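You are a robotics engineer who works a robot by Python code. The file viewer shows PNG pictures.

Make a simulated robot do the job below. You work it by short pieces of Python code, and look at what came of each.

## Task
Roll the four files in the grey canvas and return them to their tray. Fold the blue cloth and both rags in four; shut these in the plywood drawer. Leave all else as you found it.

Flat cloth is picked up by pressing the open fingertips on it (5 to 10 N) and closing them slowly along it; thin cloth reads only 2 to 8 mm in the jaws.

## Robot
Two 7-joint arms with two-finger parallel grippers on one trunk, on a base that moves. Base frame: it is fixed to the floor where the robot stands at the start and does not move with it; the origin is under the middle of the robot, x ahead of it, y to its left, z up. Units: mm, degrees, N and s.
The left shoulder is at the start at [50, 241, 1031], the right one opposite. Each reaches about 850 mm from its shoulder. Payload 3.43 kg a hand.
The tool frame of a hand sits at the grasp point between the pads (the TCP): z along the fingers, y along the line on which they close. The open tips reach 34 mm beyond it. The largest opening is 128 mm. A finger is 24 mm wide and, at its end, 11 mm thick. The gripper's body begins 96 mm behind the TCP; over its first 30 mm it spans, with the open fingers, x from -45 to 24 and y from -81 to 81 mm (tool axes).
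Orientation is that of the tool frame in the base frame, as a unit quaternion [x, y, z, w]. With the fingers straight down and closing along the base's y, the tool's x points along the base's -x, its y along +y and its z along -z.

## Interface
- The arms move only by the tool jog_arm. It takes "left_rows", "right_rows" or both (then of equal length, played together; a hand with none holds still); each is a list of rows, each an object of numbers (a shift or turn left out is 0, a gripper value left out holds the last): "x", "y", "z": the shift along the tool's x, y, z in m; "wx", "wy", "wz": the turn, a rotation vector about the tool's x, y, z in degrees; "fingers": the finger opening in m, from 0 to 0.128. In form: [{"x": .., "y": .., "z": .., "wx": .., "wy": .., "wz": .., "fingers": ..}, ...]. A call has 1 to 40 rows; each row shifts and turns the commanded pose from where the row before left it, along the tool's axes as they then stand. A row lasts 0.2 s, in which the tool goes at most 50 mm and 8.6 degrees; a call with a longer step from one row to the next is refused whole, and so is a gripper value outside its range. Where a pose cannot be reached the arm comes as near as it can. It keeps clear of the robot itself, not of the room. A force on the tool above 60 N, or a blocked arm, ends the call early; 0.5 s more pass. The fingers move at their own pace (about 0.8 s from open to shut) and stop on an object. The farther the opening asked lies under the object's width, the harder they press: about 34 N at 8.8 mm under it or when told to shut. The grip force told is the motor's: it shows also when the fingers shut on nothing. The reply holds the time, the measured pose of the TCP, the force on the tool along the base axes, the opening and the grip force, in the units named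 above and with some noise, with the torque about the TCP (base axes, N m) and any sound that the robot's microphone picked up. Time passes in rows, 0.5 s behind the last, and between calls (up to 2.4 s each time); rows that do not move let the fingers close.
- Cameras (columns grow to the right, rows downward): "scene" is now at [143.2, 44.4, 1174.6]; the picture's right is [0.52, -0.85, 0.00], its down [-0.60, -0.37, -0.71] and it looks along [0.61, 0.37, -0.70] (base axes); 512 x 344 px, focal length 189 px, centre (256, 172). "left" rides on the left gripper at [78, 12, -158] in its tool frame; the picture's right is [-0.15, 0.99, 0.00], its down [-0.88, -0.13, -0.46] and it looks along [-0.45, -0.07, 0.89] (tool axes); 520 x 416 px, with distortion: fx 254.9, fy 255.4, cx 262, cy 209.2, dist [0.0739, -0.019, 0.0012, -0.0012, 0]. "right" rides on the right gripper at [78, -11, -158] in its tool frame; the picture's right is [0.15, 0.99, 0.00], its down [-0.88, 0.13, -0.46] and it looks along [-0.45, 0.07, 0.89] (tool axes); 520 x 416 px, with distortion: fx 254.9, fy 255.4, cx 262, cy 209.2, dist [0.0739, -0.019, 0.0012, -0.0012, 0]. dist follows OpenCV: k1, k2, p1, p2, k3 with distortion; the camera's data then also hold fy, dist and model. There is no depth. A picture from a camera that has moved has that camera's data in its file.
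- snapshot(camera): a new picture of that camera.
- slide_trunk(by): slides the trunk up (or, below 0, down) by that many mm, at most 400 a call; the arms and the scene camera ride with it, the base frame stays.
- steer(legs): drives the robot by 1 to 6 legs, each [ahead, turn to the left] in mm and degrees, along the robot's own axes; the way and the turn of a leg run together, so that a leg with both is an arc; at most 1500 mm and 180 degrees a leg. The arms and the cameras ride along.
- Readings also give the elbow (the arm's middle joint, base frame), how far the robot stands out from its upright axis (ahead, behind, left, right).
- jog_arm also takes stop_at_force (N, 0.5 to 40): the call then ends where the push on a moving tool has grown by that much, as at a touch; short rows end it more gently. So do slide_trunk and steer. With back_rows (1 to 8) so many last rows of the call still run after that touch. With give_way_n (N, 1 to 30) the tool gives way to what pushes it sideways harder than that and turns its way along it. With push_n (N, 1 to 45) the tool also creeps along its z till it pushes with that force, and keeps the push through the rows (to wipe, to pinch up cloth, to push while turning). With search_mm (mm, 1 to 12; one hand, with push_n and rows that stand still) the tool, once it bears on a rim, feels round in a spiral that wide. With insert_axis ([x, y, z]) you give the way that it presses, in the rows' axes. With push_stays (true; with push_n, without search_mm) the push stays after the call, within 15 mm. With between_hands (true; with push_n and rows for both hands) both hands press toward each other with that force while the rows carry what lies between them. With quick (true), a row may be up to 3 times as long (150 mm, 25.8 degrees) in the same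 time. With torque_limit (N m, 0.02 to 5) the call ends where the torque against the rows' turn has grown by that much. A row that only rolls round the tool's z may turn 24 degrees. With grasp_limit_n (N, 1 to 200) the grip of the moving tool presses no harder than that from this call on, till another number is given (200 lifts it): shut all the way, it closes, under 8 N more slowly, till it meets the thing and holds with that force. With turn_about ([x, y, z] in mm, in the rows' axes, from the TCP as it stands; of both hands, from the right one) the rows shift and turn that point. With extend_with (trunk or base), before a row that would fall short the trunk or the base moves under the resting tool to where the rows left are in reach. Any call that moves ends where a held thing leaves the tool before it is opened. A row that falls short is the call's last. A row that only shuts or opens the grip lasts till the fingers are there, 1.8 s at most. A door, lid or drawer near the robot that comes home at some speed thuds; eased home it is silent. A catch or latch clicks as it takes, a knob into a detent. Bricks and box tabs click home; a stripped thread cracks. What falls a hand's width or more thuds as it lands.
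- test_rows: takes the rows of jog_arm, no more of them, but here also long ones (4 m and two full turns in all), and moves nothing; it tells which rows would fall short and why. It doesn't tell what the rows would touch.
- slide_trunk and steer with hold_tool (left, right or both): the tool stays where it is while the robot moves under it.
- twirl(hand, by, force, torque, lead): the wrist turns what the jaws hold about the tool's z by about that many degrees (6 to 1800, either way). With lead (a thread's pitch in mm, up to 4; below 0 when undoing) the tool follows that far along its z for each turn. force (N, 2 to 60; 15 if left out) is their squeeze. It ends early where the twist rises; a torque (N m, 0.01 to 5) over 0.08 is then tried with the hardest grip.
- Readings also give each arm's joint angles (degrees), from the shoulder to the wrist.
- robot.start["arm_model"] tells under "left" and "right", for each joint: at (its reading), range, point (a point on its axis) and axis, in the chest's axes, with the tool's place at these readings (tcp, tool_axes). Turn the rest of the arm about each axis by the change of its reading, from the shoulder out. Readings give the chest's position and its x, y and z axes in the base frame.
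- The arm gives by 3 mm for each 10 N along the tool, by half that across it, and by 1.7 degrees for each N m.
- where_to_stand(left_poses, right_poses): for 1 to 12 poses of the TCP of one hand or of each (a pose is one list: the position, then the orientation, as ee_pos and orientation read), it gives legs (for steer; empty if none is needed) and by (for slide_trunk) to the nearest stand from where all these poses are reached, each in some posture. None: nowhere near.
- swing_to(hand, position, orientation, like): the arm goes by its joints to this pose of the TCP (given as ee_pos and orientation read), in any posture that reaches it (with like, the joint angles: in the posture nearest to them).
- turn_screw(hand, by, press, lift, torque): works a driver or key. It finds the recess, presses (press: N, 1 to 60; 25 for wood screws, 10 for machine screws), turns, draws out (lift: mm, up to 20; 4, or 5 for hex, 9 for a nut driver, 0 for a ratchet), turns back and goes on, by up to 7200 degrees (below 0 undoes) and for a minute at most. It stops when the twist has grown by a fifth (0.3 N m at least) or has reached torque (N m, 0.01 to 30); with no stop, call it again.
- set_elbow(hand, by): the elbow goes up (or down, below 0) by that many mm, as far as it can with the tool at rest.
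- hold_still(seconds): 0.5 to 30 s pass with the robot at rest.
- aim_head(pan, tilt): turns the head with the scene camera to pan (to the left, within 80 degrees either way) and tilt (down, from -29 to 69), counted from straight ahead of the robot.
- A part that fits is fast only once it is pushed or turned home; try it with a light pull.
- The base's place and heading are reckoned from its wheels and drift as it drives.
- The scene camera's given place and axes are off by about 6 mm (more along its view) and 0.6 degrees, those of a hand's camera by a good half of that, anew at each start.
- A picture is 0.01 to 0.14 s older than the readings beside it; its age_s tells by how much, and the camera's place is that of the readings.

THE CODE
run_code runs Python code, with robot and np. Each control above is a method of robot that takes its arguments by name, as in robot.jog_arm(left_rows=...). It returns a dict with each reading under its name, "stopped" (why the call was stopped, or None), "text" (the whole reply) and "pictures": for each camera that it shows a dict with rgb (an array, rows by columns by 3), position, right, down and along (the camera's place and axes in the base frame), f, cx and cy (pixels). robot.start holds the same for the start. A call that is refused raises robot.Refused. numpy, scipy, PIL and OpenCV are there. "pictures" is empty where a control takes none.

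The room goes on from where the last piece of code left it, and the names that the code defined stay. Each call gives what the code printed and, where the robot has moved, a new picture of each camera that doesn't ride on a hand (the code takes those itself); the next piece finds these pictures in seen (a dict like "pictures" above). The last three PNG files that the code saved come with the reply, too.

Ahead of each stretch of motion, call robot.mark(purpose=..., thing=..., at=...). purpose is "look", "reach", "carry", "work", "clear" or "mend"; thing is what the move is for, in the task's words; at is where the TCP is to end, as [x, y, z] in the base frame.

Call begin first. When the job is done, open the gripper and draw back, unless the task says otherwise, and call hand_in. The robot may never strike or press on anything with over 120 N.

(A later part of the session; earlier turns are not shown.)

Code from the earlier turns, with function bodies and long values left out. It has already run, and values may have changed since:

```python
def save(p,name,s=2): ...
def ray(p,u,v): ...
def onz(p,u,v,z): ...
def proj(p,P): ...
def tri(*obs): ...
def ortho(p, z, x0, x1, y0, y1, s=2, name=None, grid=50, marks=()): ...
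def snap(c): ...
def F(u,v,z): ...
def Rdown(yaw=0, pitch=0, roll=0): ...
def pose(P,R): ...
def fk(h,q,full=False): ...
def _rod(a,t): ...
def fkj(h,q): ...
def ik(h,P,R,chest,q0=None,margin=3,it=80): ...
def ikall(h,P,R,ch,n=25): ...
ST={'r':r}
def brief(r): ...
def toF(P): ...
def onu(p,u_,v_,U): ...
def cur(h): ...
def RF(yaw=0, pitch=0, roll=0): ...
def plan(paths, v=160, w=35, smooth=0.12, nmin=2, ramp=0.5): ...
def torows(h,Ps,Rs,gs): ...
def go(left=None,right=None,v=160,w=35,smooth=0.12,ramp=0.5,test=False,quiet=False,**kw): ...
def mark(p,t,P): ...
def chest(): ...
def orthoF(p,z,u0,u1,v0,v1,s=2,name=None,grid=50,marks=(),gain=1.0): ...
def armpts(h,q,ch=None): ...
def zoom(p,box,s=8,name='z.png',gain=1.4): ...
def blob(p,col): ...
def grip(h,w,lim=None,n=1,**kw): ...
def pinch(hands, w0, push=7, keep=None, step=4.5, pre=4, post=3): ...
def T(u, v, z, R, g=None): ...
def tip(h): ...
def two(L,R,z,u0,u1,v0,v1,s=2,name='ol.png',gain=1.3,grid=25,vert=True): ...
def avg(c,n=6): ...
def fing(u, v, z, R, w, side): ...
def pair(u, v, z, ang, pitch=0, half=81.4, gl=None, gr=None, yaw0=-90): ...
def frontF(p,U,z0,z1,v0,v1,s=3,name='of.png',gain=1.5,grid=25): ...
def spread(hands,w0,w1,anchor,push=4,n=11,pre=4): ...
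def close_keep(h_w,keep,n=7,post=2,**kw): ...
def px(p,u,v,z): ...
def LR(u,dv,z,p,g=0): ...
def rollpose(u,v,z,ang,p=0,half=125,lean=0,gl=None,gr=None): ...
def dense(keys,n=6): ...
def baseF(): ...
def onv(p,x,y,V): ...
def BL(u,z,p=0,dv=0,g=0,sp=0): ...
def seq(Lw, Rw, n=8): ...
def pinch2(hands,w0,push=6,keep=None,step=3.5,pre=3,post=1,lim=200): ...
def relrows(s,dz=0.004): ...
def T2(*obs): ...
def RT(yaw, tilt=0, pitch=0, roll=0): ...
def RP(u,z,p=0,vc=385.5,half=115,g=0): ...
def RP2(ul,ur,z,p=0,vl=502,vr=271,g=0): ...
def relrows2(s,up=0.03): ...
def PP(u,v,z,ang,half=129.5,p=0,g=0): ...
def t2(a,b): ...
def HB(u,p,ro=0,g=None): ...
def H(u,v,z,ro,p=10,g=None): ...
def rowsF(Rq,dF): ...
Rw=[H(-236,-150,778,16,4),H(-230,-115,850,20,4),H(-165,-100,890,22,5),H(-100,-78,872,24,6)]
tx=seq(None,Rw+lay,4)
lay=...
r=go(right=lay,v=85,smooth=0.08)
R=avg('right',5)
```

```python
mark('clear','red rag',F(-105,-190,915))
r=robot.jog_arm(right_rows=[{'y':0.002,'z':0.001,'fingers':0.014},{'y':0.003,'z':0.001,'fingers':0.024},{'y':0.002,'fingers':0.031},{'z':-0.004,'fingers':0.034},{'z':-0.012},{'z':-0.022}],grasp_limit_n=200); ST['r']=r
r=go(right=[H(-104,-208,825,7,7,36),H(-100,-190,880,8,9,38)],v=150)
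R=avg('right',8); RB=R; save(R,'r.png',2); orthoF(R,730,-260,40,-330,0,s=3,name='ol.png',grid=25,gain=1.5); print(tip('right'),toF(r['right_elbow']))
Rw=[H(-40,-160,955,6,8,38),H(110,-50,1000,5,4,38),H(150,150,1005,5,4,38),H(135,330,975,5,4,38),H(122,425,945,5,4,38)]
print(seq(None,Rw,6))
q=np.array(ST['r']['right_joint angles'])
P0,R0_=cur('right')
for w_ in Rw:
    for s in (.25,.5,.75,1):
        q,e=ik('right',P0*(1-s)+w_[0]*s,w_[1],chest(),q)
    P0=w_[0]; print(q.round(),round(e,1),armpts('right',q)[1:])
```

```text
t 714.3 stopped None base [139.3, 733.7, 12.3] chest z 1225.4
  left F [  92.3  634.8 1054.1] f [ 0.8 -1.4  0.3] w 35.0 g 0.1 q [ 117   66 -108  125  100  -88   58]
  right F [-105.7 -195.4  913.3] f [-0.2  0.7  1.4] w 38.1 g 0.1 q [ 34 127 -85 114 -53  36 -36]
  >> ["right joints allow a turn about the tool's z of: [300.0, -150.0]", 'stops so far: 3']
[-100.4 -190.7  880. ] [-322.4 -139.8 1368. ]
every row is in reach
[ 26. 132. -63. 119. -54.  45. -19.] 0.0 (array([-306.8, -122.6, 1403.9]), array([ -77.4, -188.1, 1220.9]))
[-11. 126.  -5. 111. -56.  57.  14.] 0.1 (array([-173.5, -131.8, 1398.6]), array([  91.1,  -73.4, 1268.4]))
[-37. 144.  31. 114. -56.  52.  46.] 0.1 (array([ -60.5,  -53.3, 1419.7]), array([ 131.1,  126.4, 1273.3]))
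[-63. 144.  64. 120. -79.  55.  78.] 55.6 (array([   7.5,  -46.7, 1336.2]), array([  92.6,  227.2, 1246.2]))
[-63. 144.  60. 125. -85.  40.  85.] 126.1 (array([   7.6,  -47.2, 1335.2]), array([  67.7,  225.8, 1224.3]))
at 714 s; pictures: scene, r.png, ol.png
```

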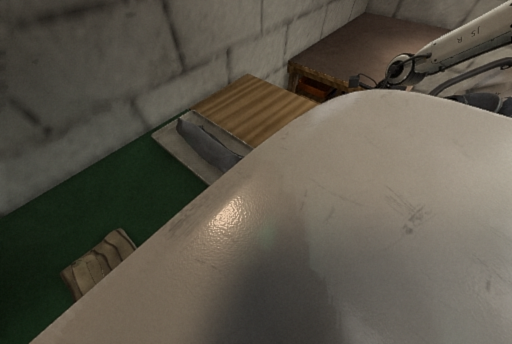

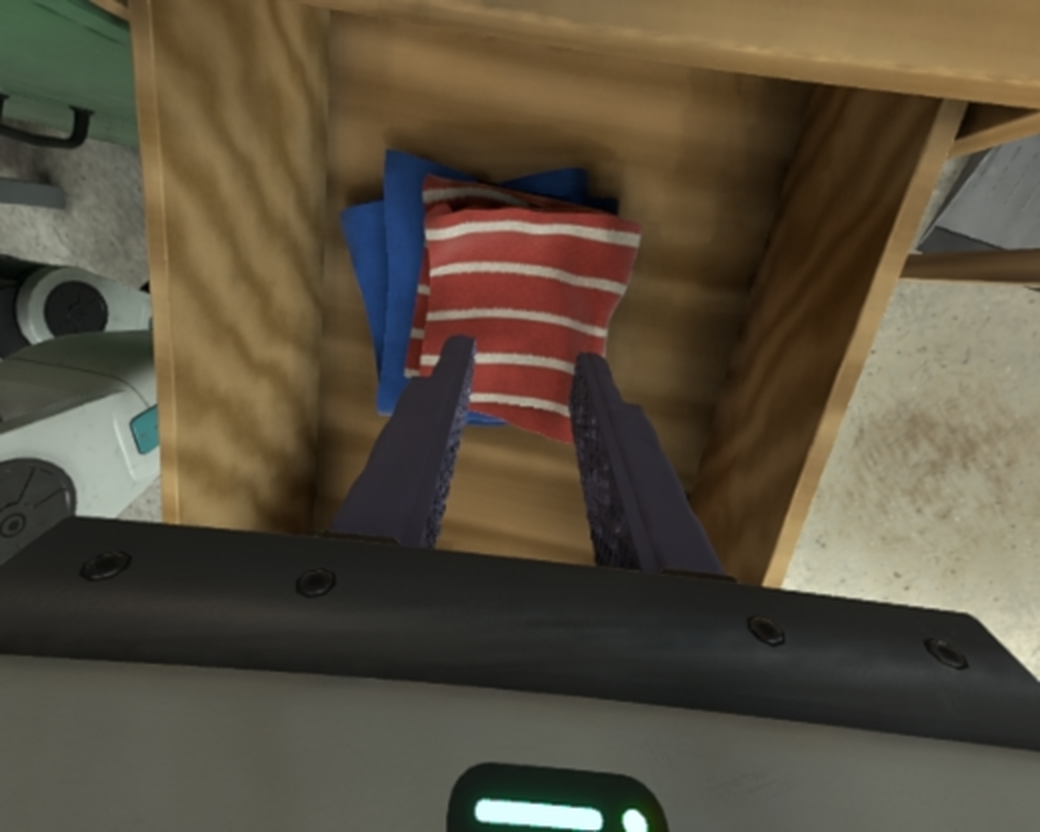

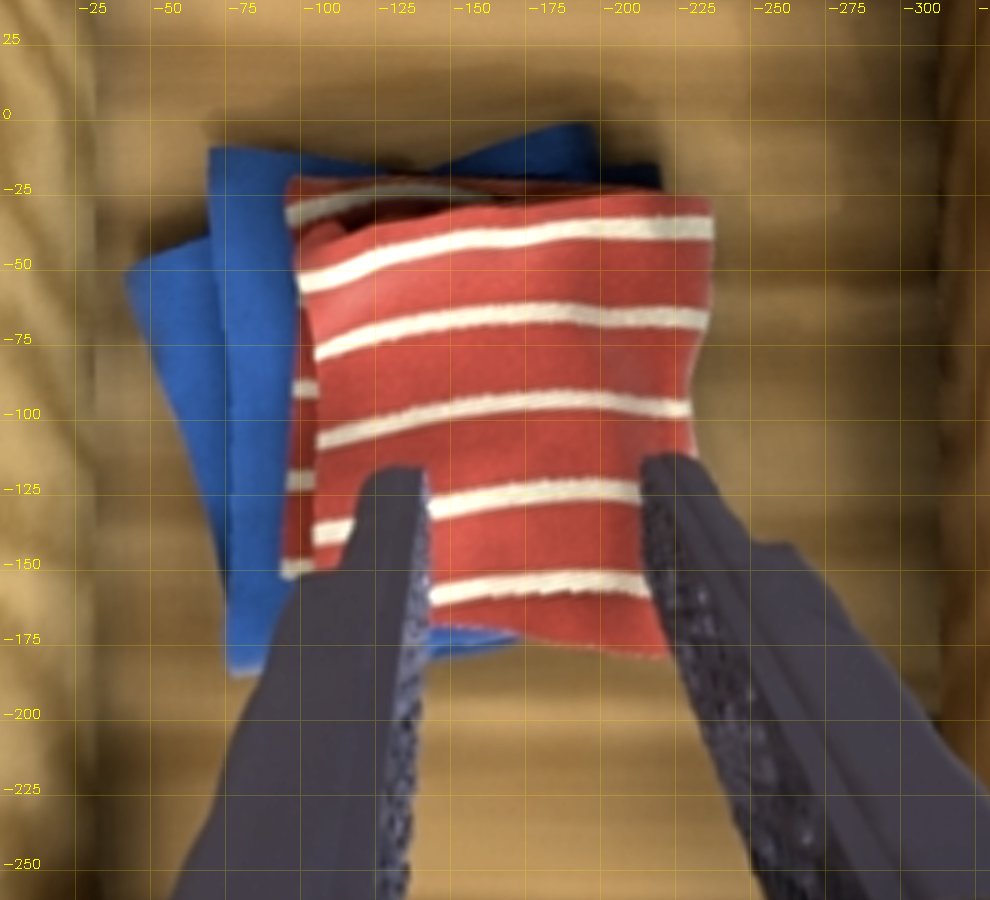

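```python
Rn=RF(-180,15,2)
Rw=[T(-108,-160,790,Rn,52),T(-103,-150,742,Rn,52)]
tx=seq(None,Rw+[T(-52,-150,728,Rn,52)],4); print(tx)
if tx.startswith('every'):
    mark('work','blue cloth and red rag: slide them back in the drawer',F(-62,-151,762))
    r=go(right=Rw,v=110,quiet=True); print(tip('right'),r['right_wrist_force'])
    Rc=cur('right')[1]; st=rowsF(Rc,(45/7,0,0))
    r=robot.jog_arm(right_rows=[{'z':0.003},{'z':0.003},{'z':0.002}]+[{'x':0.}]*3+[st]*7+[{'x':0.}],push_n=5); brief(r); print(tip('right'))
    R=avg('right',6); save(R,'r.png',2)
```

```text
every row is in reach
[-103.  -149.3  742.3] [-0.3, -1.5, 1.7]
t 719.8 stopped None base [139.3, 733.7, 12.3] chest z 1225.4
  left F [  92.4  634.9 1054.1] f [ 0.7 -1.2 -0.4] w 35.0 g 0.0 q [ 117   66 -108  125  100  -88   58]
  right F [ -64.8 -150.3  767.3] f [-0.8  0.2  2.7] w 52.1 g 0.1 q [-29 108 -49 111 -39  -8 -40]
  >> ["right joints allow a turn about the tool's z of: [330.0, -180.0]", 'stops so far: 3']
[ -56.  -148.8  734.5]
at 720 s; pictures: scene, r.png
```

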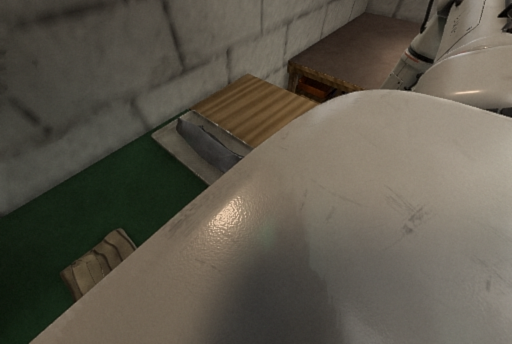

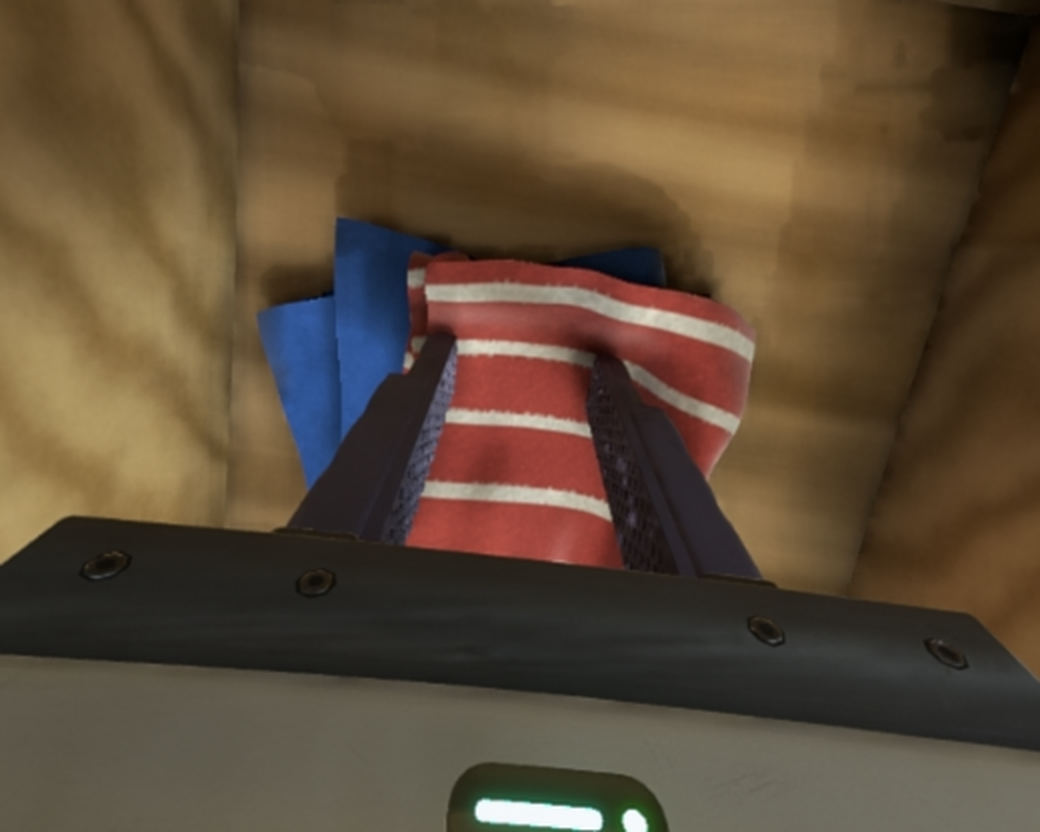

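```python
Rw=[T(-59,-149,762,Rn,52),H(-80,-160,830,5,13,44),H(-85,-165,895,7,10,38)]
tx=seq(None,Rw,4); print(tx)
mark('reach','tan rag',F(120,425,940))
r=go(right=Rw,v=150)
R=avg('right',8); RB=R; save(R,'r.png',2); orthoF(R,730,-230,70,-330,0,s=3,name='ol.png',grid=25,gain=1.5); print(tip('right'),toF(r['right_elbow']))
```

```text
every row is in reach
t 721.9 stopped None base [139.3, 733.7, 12.3] chest z 1225.4
  left F [  92.3  634.9 1054.1] f [ 0.9 -1.2 -0.5] w 35.0 g 0.0 q [ 117   66 -108  125  100  -88   58]
  right F [ -90.5 -169.1  928.7] f [-1.3  1.4 -0.4] w 38.1 g 0.1 q [ 18 132 -76 120 -40  26 -40]
  >> ["right joints allow a turn about the tool's z of: [300.0, -150.0]", 'stops so far: 3']
[ -84.5 -165.   895.5] [-282.4 -124.8 1409. ]
at 722 s; pictures: scene, r.png, ol.png
```

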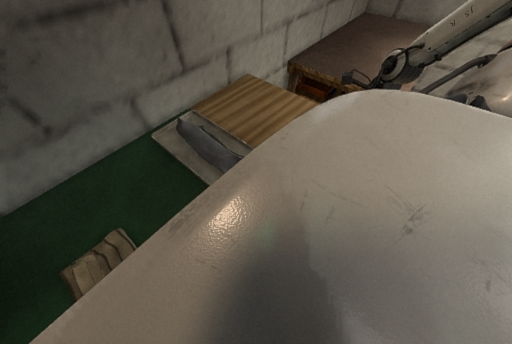

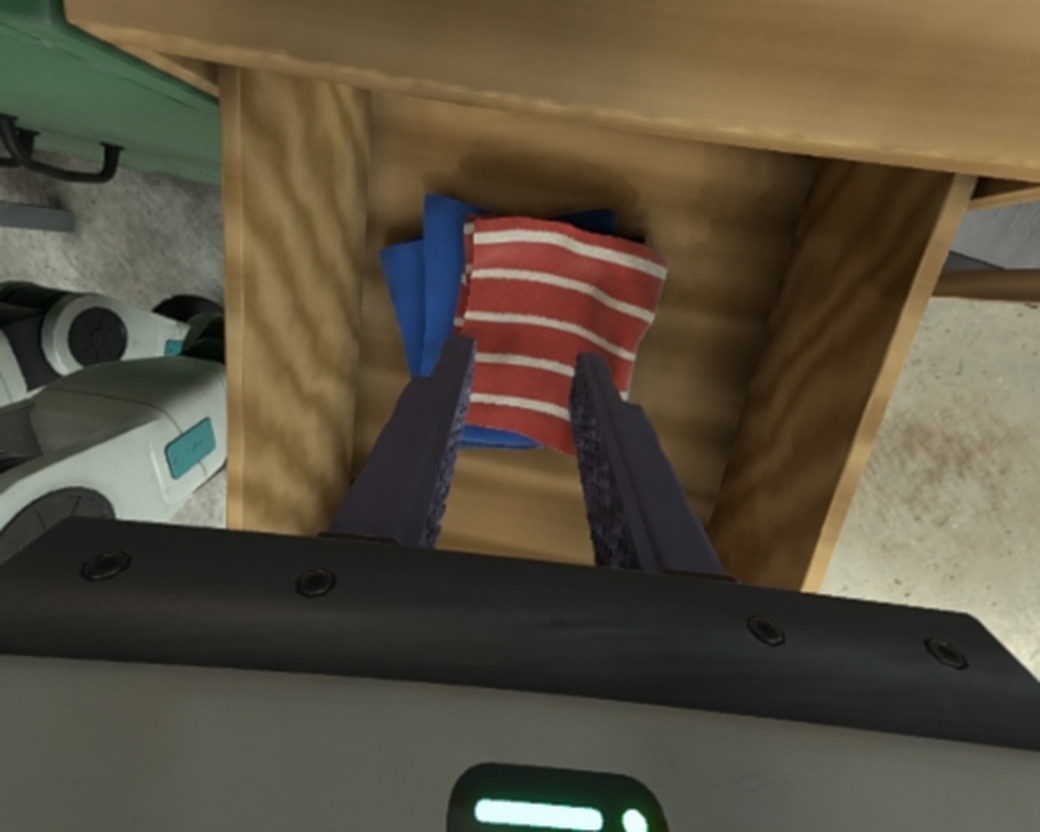

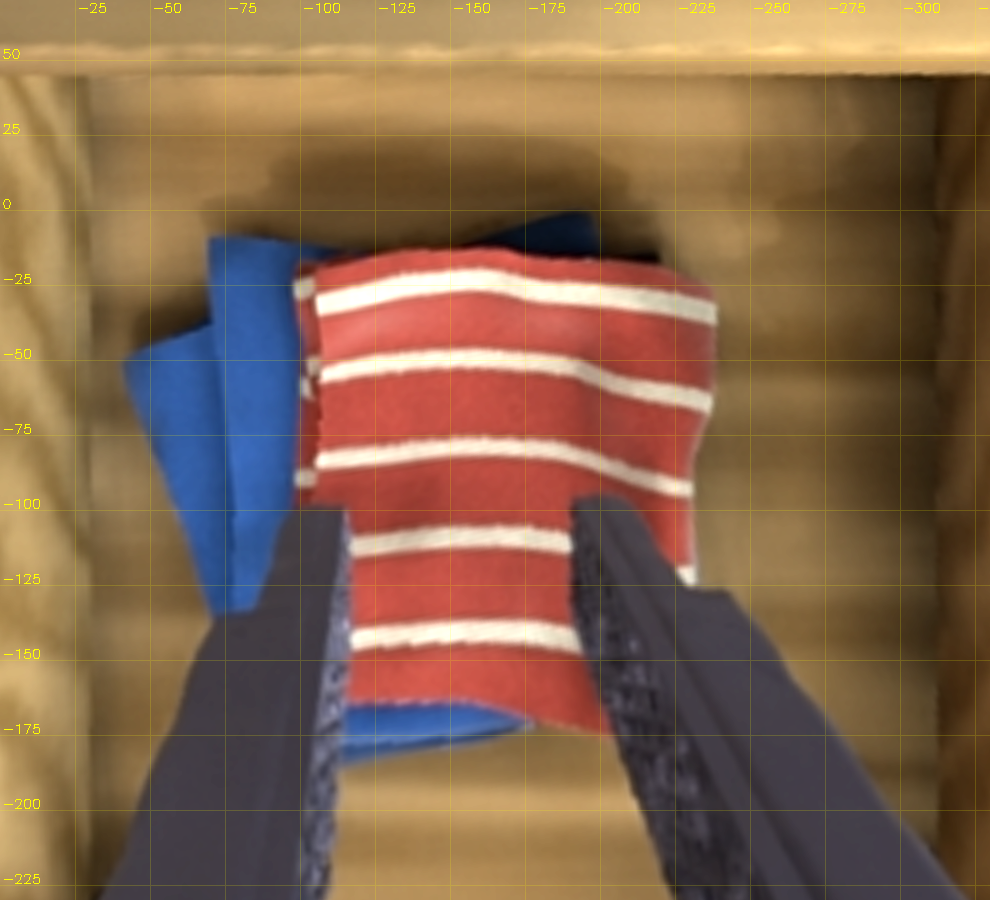

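```python
Rw=[H(-25,-150,958,6,8,38),H(115,-45,1000,5,4,38),H(155,150,1008,5,4,38),H(138,330,978,5,4,38),H(122,420,948,5,4,38)]
tx=seq(None,Rw,7); print(tx)
if tx.startswith('every'):
    mark('look','tan rag',F(120,425,940))
    r=robot.aim_head(pan=-5,tilt=52); ST['r']=r
    mark('reach','tan rag',F(120,425,940))
    r=go(right=Rw,v=190,w=40)
    R=avg('right',6); S=avg('scene',4); save(R,'r.png',2); orthoF(R,908,10,230,350,590,s=4,name='ol.png',grid=25,gain=1.3); print(tip('right'),toF(r['right_elbow']))
```

```text
every row is in reach
t 730.3 stopped None base [139.3, 733.7, 12.3] chest z 1225.4
  left F [  92.3  634.8 1054.1] f [ 0.8 -0.9  0.5] w 35.0 g 0.0 q [ 117   66 -108  125  100  -88   58]
  right F [116.7 417.8 978.9] f [-0.4  1.7  0.2] w 38.1 g 0.2 q [  83    8  -85   98 -100   90   89]
  >> ["right joints allow a turn about the tool's z of: [90.0, -260.0]", 'stops so far: 3']
  ! right off by [-3.   0.1 -2.9]
[119.1 420.6 945.1] [  78.2  100.2 1189. ]
at 730 s; pictures: scene, r.png, ol.png
```

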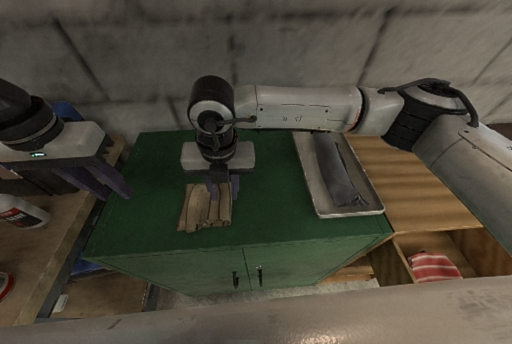

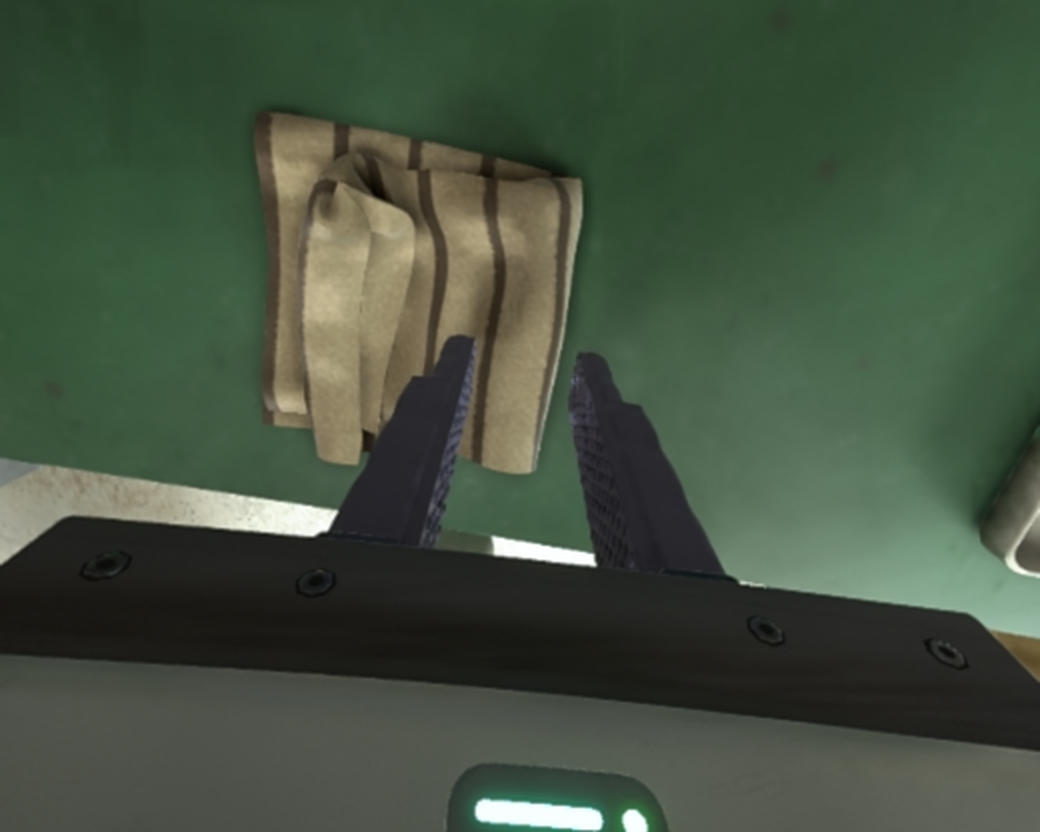

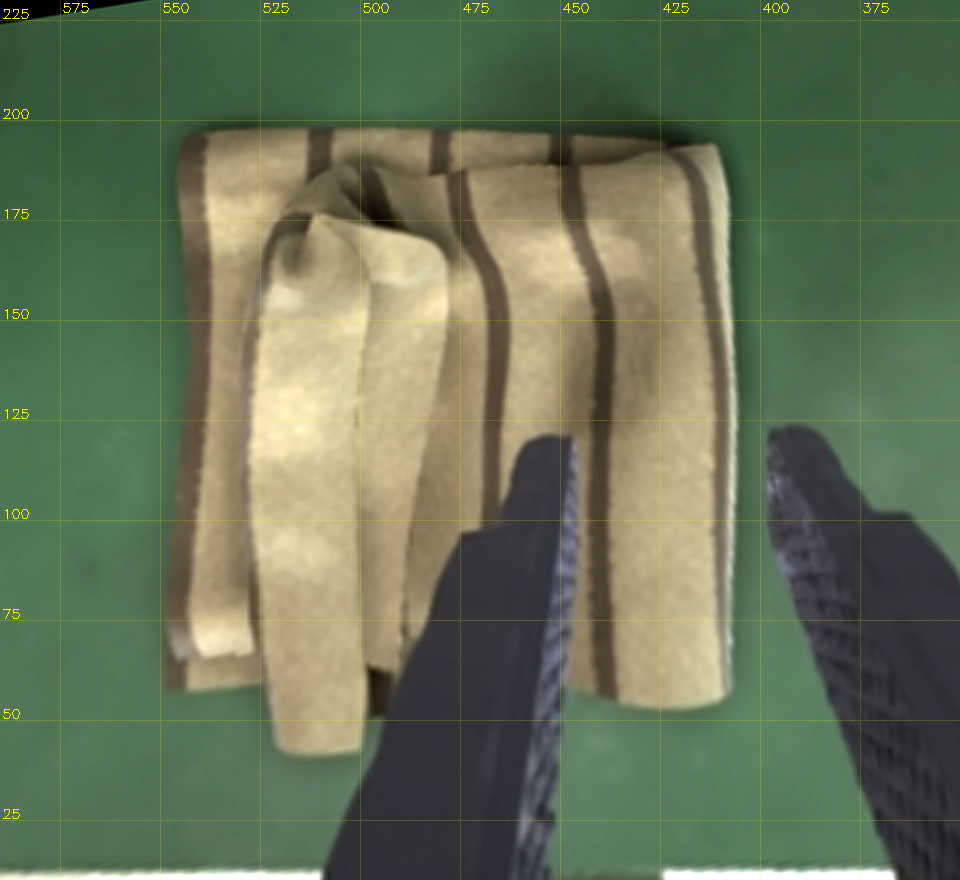

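```python
Rg=RF(-180,4,5)
r=go(right=[T(123,420.5,920,Rg,38),T(124,420.5,905,Rg,38)],v=70,quiet=True)
print(tip('right'),r['right_wrist_force'])
r=close_keep({'right':38},{'right':-1},grasp_limit_n=200)
if r['right_grip_force']<25: r=grip('right',0,lim=30)
print(tip('right'))
Rw=[H(123,455,955,6,4),H(105,452,1035,6,6),H(92,300,1085,6,8)]
tx=seq(None,Rw,5); print(tx)
if tx.startswith('every') and r['right_gripper_width']>3.5:
    mark('carry','tan rag',F(-247,-160,757))
    r=go(right=Rw,v=140)
    R=avg('right',4); L=avg('left',4); S=avg('scene',6); save(R,'r.png',2); save(S,'s.png',2); print(tip('right'),toF(r['right_elbow']))
```

```text
[124.1 420.8 904.9] [-1.2, 1.4, 2.0]
t 733.8 stopped None base [139.3, 733.7, 12.3] chest z 1225.4
  left F [  92.3  634.8 1054.1] f [ 0.8 -1.   0.5] w 35.0 g 0.0 q [ 117   66 -108  125  100  -88   58]
  right F [121.8 435.4 940.7] f [-0.3  0.9  1.2] w 6.6 g 5.9 q [  79    5  -88   93 -104   87   88]
  >> ["right joints allow a turn about the tool's z of: [100.0, -260.0]", 'stops so far: 3']
t 734.5 stopped None base [139.3, 733.7, 12.3] chest z 1225.4
  left F [  92.3  634.8 1054.1] f [ 0.7 -0.9  0.5] w 35.0 g 0.1 q [ 117   66 -108  125  100  -88   58]
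  right F [121.8 435.3 940.9] f [-0.4  0.8  1.6] w 4.5 g 25.8 q [  79    5  -88   93 -104   87   88]
  >> ["right joints allow a turn about the tool's z of: [100.0, -260.0]", 'stops so far: 3']
[124.1 438.3 907.1]
every row is in reach
t 737.6 stopped None base [139.3, 733.8, 12.3] chest z 1225.9
  left F [  92.3  634.9 1054.1] f [ 1.1 -1.2  0.2] w 35.0 g 0.1 q [ 117   66 -108  125  100  -88   58]
  right F [  87.6  296.  1118.1] f [-1.1  0.6  0.1] w 3.8 g 34.4 q [ 96  30 -72 119 -83 100  90]
  >> ["right joints allow a turn about the tool's z of: [80.0, -260.0]", 'stops so far: 3']
[  92.3  299.5 1084.6] [  47.4  -16.  1262. ]
at 740 s; pictures: scene, r.png, s.png
```

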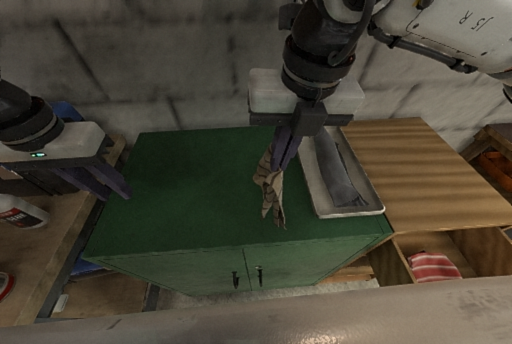

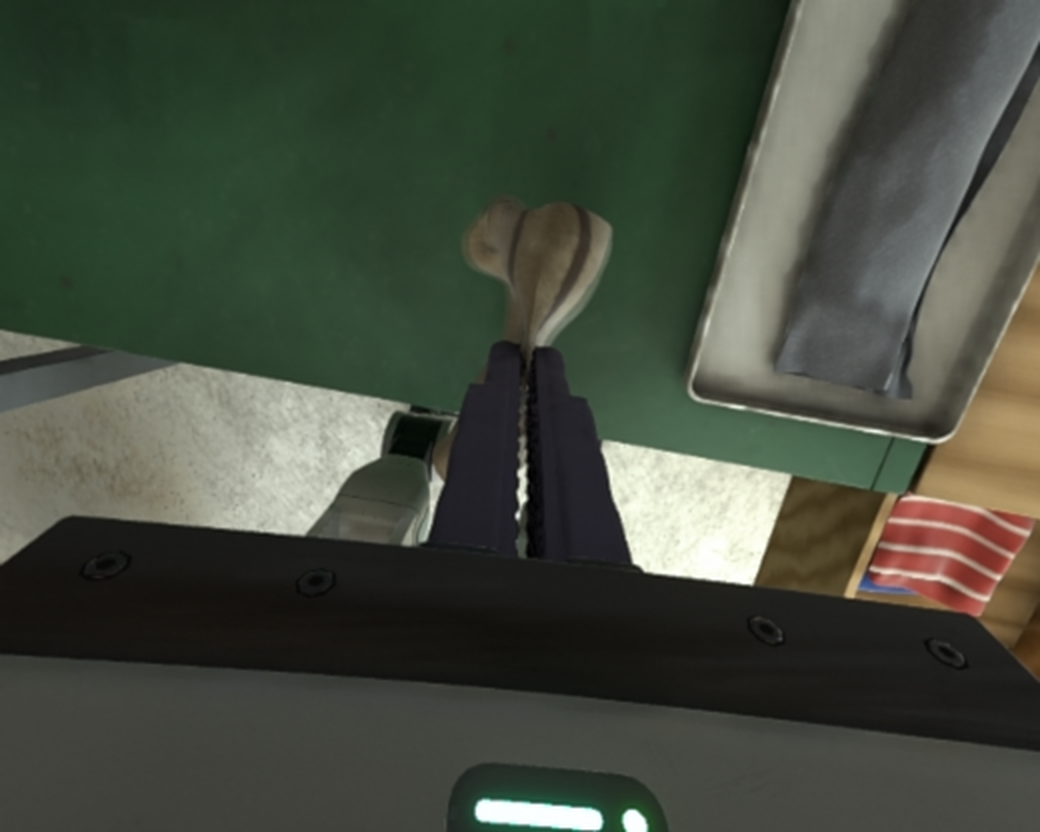

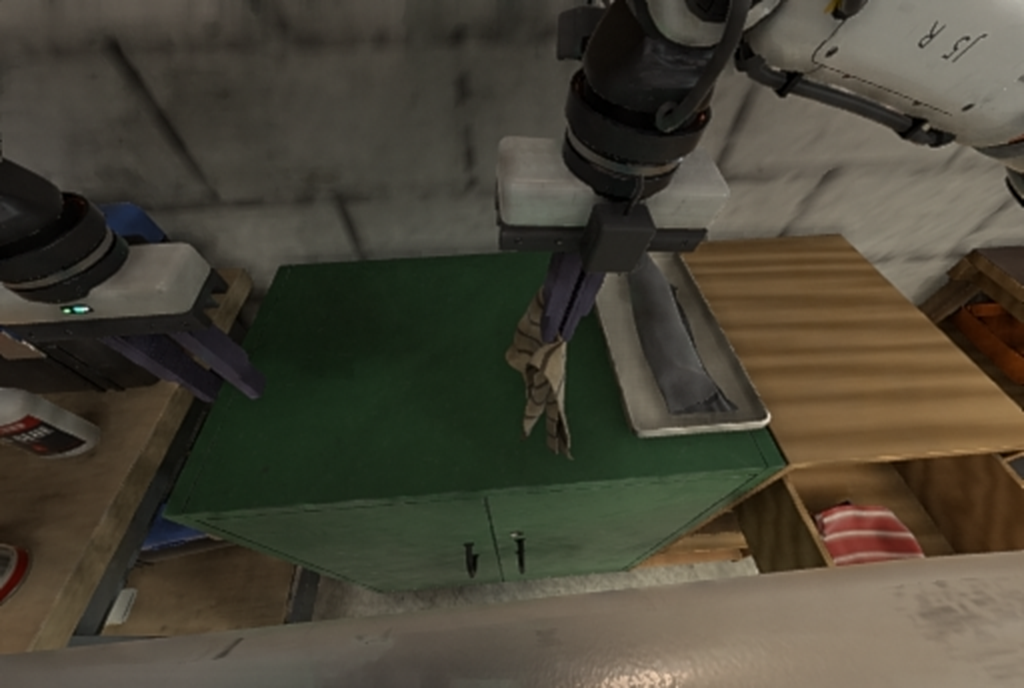

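```python
S=avg('scene',16); L=avg('left',10)
zoom(S,(235,135,305,240),9,'z.png',2.2)
save(L,'l.png',2)
print(toF(np.array(S['position'])),toF(np.array(L['position'])))
print(proj(L,np.array([F(92,300,1030)])))
```

```text
[-132.8  354.8 1359.6] [   3.7  646.7 1207. ]
[[-152.6  245.5]]
at 740 s; pictures: z.png, l.png
```

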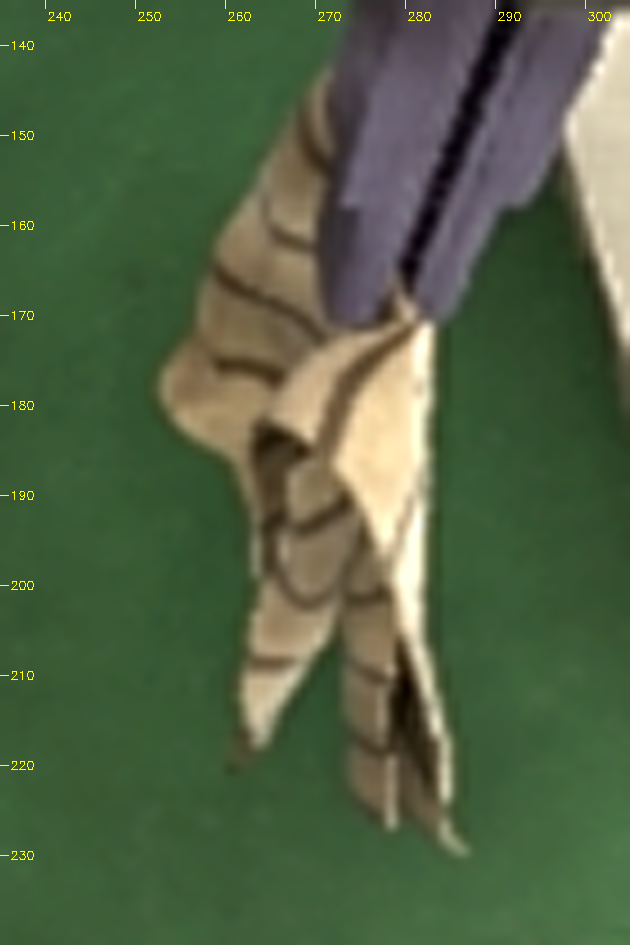

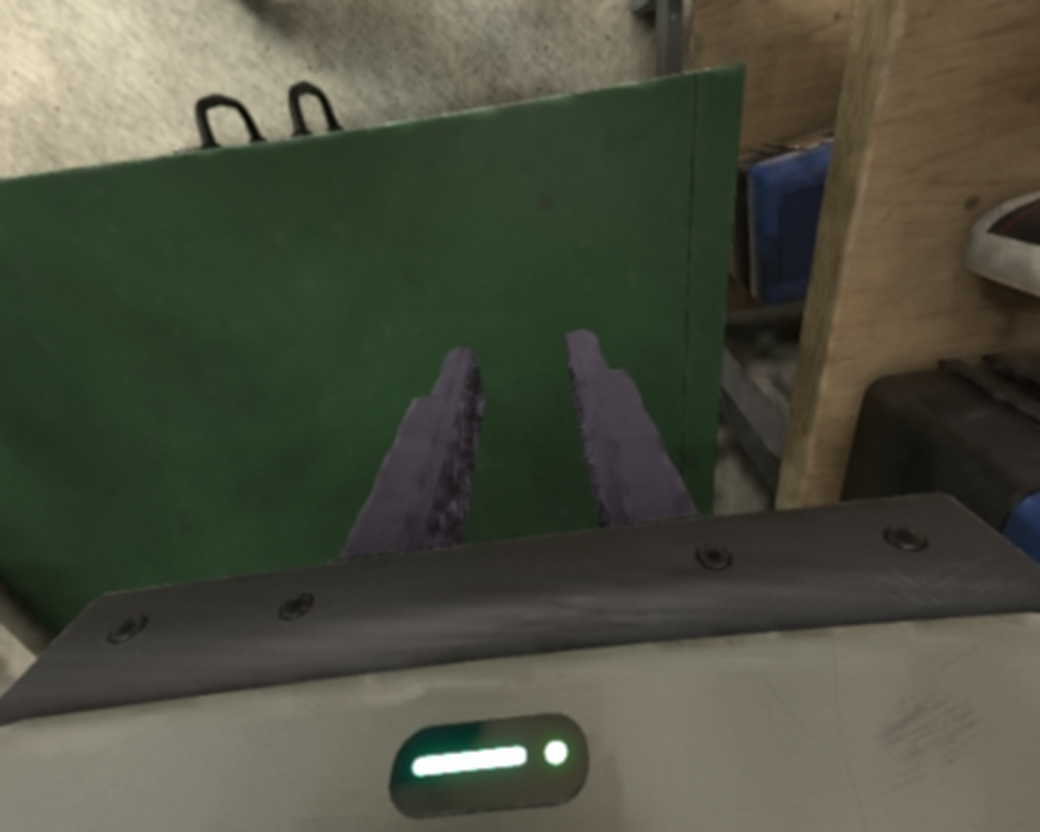

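```python
Rw=[H(82,200,1110,6,8),H(78,20,1110,6,8),H(60,-110,1085,5,7)]
Rw2=[H(-80,-235,1030,0,5),H(-195,-280,935,-10,4),H(-244,-290,862,-18,4)]
lay=[H(-245,-294,838,-20,4),H(-245,-266,822,-19,4),H(-245,-234,800,-17,4),H(-245,-197,764,-14,4),H(-245,-168,736,-11,4),H(-245,-155,724,-10,4)]
tx=seq(None,Rw+Rw2+lay,3); print(tx)
if tx.startswith('every'):
    r=go(right=Rw,v=160)
    S=avg('scene',16); uv=proj(S,np.array([F(*(tip('right')-[0,0,60]))]))[0].astype(int)
    zoom(S,(uv[0]-45,uv[1]-45,min(512,uv[0]+45),uv[1]+45),9,'z.png',1.8); print(tip('right'),toF(r['right_elbow']))
```

```text
every row is in reach
t 743.3 stopped None base [139.3, 733.8, 12.3] chest z 1225.7
  left F [  92.4  634.9 1054.1] f [ 0.6 -0.6  0.3] w 35.0 g 0.1 q [ 117   66 -108  125  100  -88   58]
  right F [  56.3 -113.2 1117.8] f [-1.7  2.5  0.7] w 3.8 g 34.2 q [ 88  96 -64 110 -78 104  16]
  >> ["right joints allow a turn about the tool's z of: [150.0, -180.0]", 'stops so far: 3']
[  60.2 -110.1 1084.2] [-242.2 -190.6 1235. ]
at 744 s; pictures: scene, z.png
```

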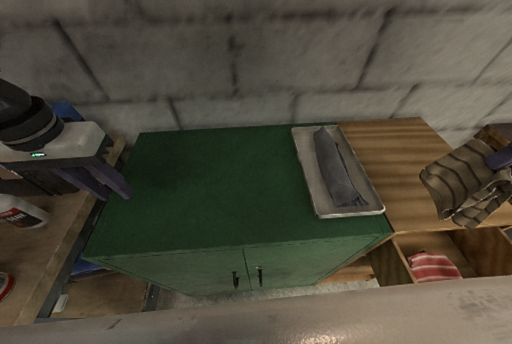

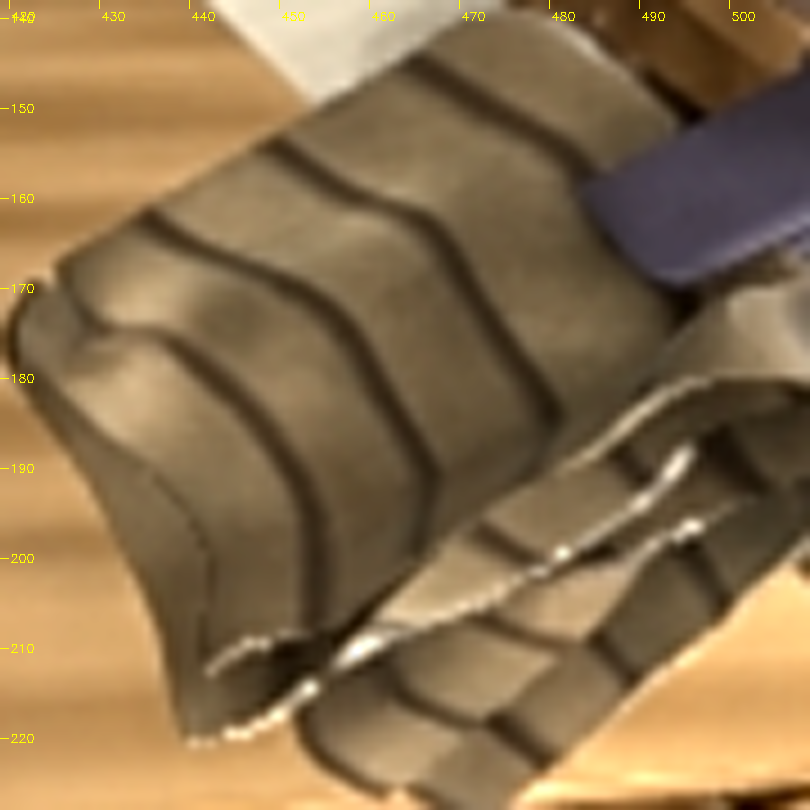

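```python
Rw2=[H(-80,-235,1035,0,5),H(-195,-275,945,-10,4),H(-243,-288,872,-18,4)]
tx=seq(None,Rw2+lay,4); print(tx)
if tx.startswith('every'):
    r=go(right=Rw2,v=140)
    R=avg('right',5); save(R,'r.png',2); print(tip('right'),toF(r['right_elbow']))
```

```text
every row is in reach
t 748.1 stopped None base [139.3, 733.8, 12.3] chest z 1224.4
  left F [  92.4  635.  1054.1] f [ 0.6 -0.6  1.2] w 35.0 g 0.1 q [ 117   66 -108  125  100  -88   58]
  right F [-245.  -275.5  901.8] f [-0.5  1.8  1.9] w 3.8 g 34.0 q [  63  144 -111  120 -111   38  -11]
  >> ["right joints allow a turn about the tool's z of: [180.0, -230.0]", 'stops so far: 3']
  ! right off by [-0.2  2.  -2.5]
[-242.7 -286.1  869.6] [-447.2  -77.5 1326. ]
at 749 s; pictures: scene, r.png
```

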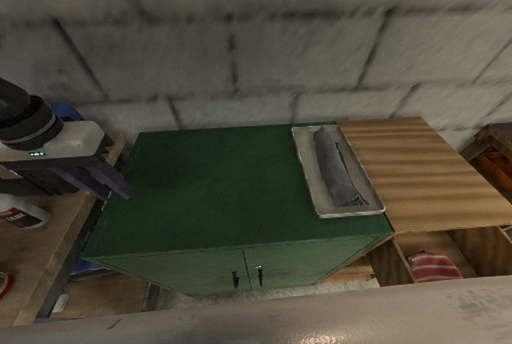

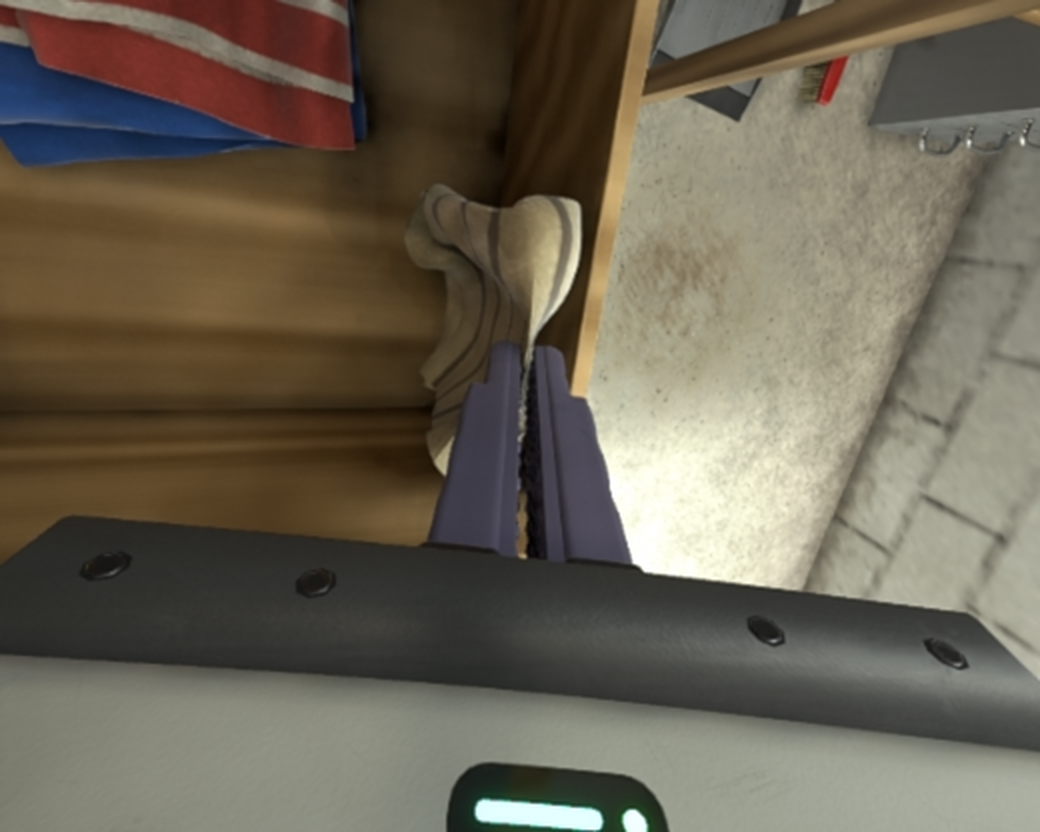

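```python
lay=[H(-244,-300,866,-20,4),H(-244,-298,854,-20,4),H(-244,-258,836,-18,4),H(-244,-215,808,-15,4),H(-244,-172,768,-11,4),H(-244,-139,738,-7,4),H(-244,-124,725,-5,4)]
tx=seq(None,lay,4); print(tx)
print(px(R,410,240,750),px(R,425,385,740),px(R,435,470,840))
if tx.startswith('every'):
    r=go(right=lay,v=85,smooth=0.08)
    R=avg('right',5); save(R,'r.png',2); orthoF(R,720,-340,-90,-330,-10,s=3,name='ol.png',grid=25,gain=1.6); print(tip('right'),toF(r['right_elbow']))
```

```text
every row is in reach
[-207.2 -255.2  750. ] [-296.1 -268.6  740. ] [-301.9 -258.6  840. ]
t 752.8 stopped None base [139.3, 733.7, 12.3] chest z 1225.3
  left F [  92.3  634.9 1054.1] f [ 0.8 -1.3  0.7] w 35.0 g 0.1 q [ 117   66 -108  125  100  -88   58]
  right F [-245.2 -120.1  759.3] f [1. 1. 3.] w 4.2 g 33.6 q [  79  132 -147  124 -145   33   22]
  >> ["right joints allow a turn about the tool's z of: [170.0, -220.0]", 'stops so far: 3']
[-242.7 -123.1  725.5] [-425.7 -120.9 1246. ]
at 753 s; pictures: scene, r.png, ol.png
```

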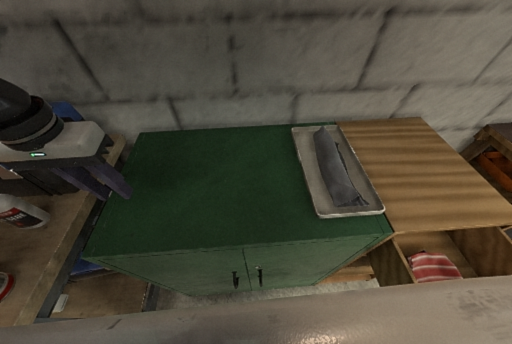

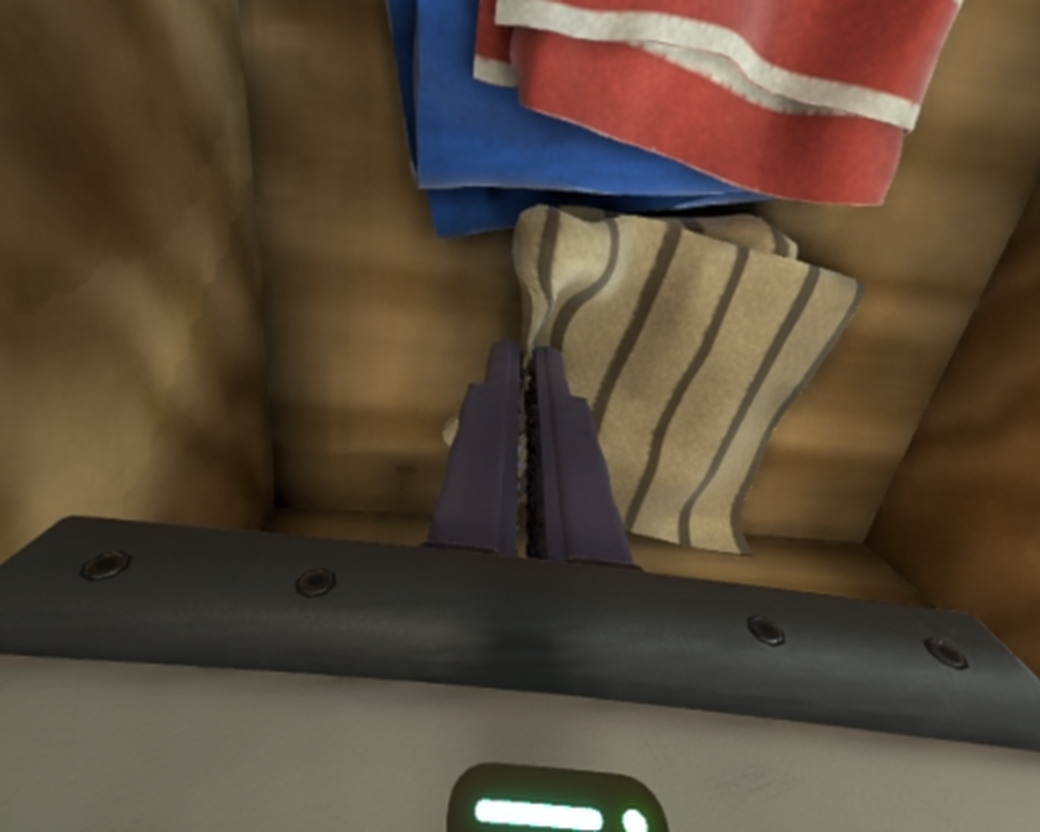

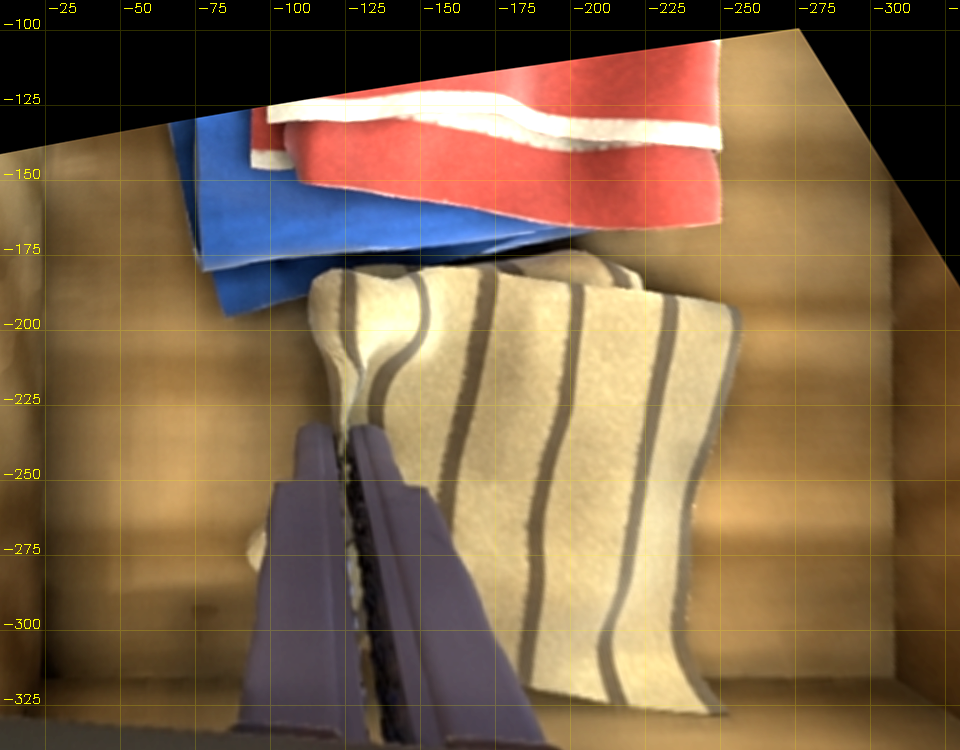

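```python
R=avg('right',20)
zoom(R,(250,85,440,190),6,'z.png',1.8)
zoom(R,(290,190,420,300),7,'z2.png',1.8)
print(toF(np.array(R['position'])))
```

```text
[-178.9  -95.4  921.3]
at 753 s; pictures: z.png, z2.png
```

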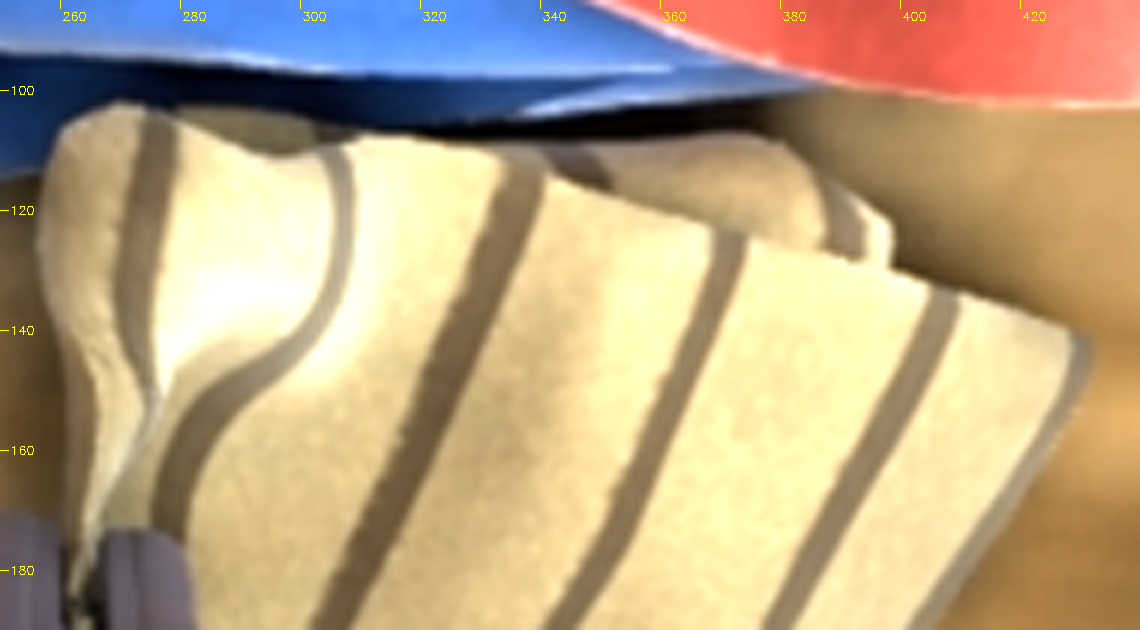

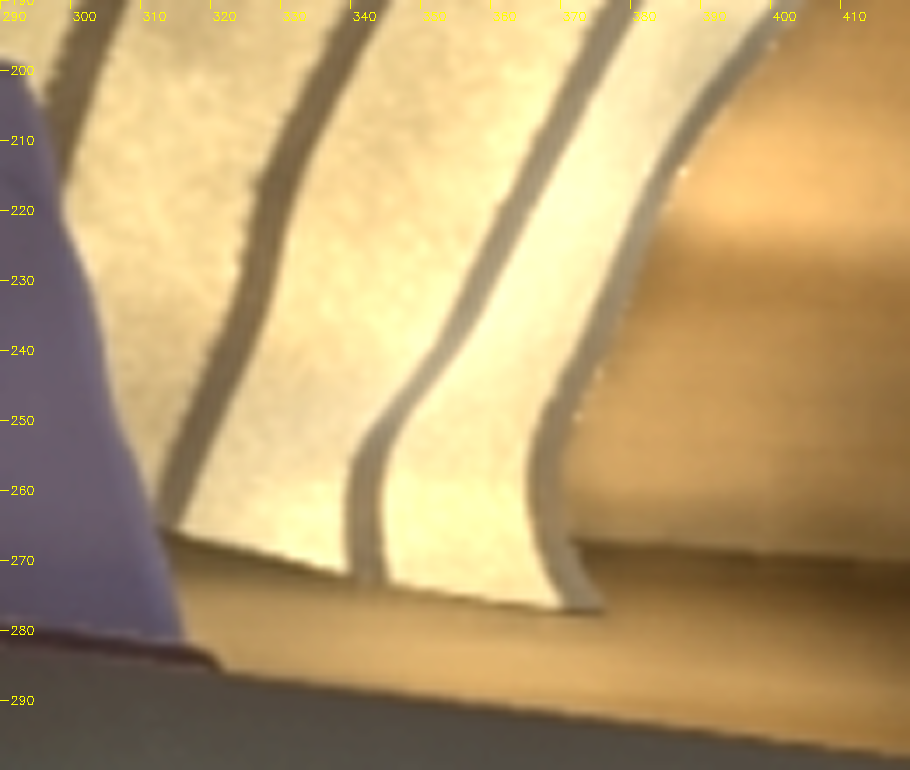

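```python
Rw=[H(-244,-138,785,3,4),H(-244,-128,850,12,4),H(-243,-108,880,18,4)]
lay=[H(-243,-104,852,19,4),H(-243,-140,832,17,4),H(-243,-182,803,13,4),H(-243,-224,766,8,4),H(-243,-251,743,3,4),H(-243,-262,736,1,4)]
tx=seq(None,Rw+lay,4); print(tx)
if tx.startswith('every'):
    mark('mend','tan rag',F(-245,-263,770))
    r=go(right=Rw,v=120)
    R=avg('right',6); save(R,'r.png',2); print(tip('right'),toF(r['right_elbow']))
```

```text
every row is in reach
t 755.2 stopped None base [139.3, 733.7, 12.3] chest z 1225.3
  left F [  92.3  634.8 1054.1] f [ 0.7 -0.4  0.6] w 35.0 g 0.0 q [ 117   66 -108  125  100  -88   58]
  right F [-244.7 -119.5  912.8] f [0.2 2.2 0.4] w 3.8 g 34.0 q [  48  142 -108  123  -55   45  -50]
  >> ["right joints allow a turn about the tool's z of: [320.0, -130.0]", 'stops so far: 3']
[-242.5 -108.9  880.6] [-408.   -85.8 1376. ]
at 756 s; pictures: scene, r.png
```

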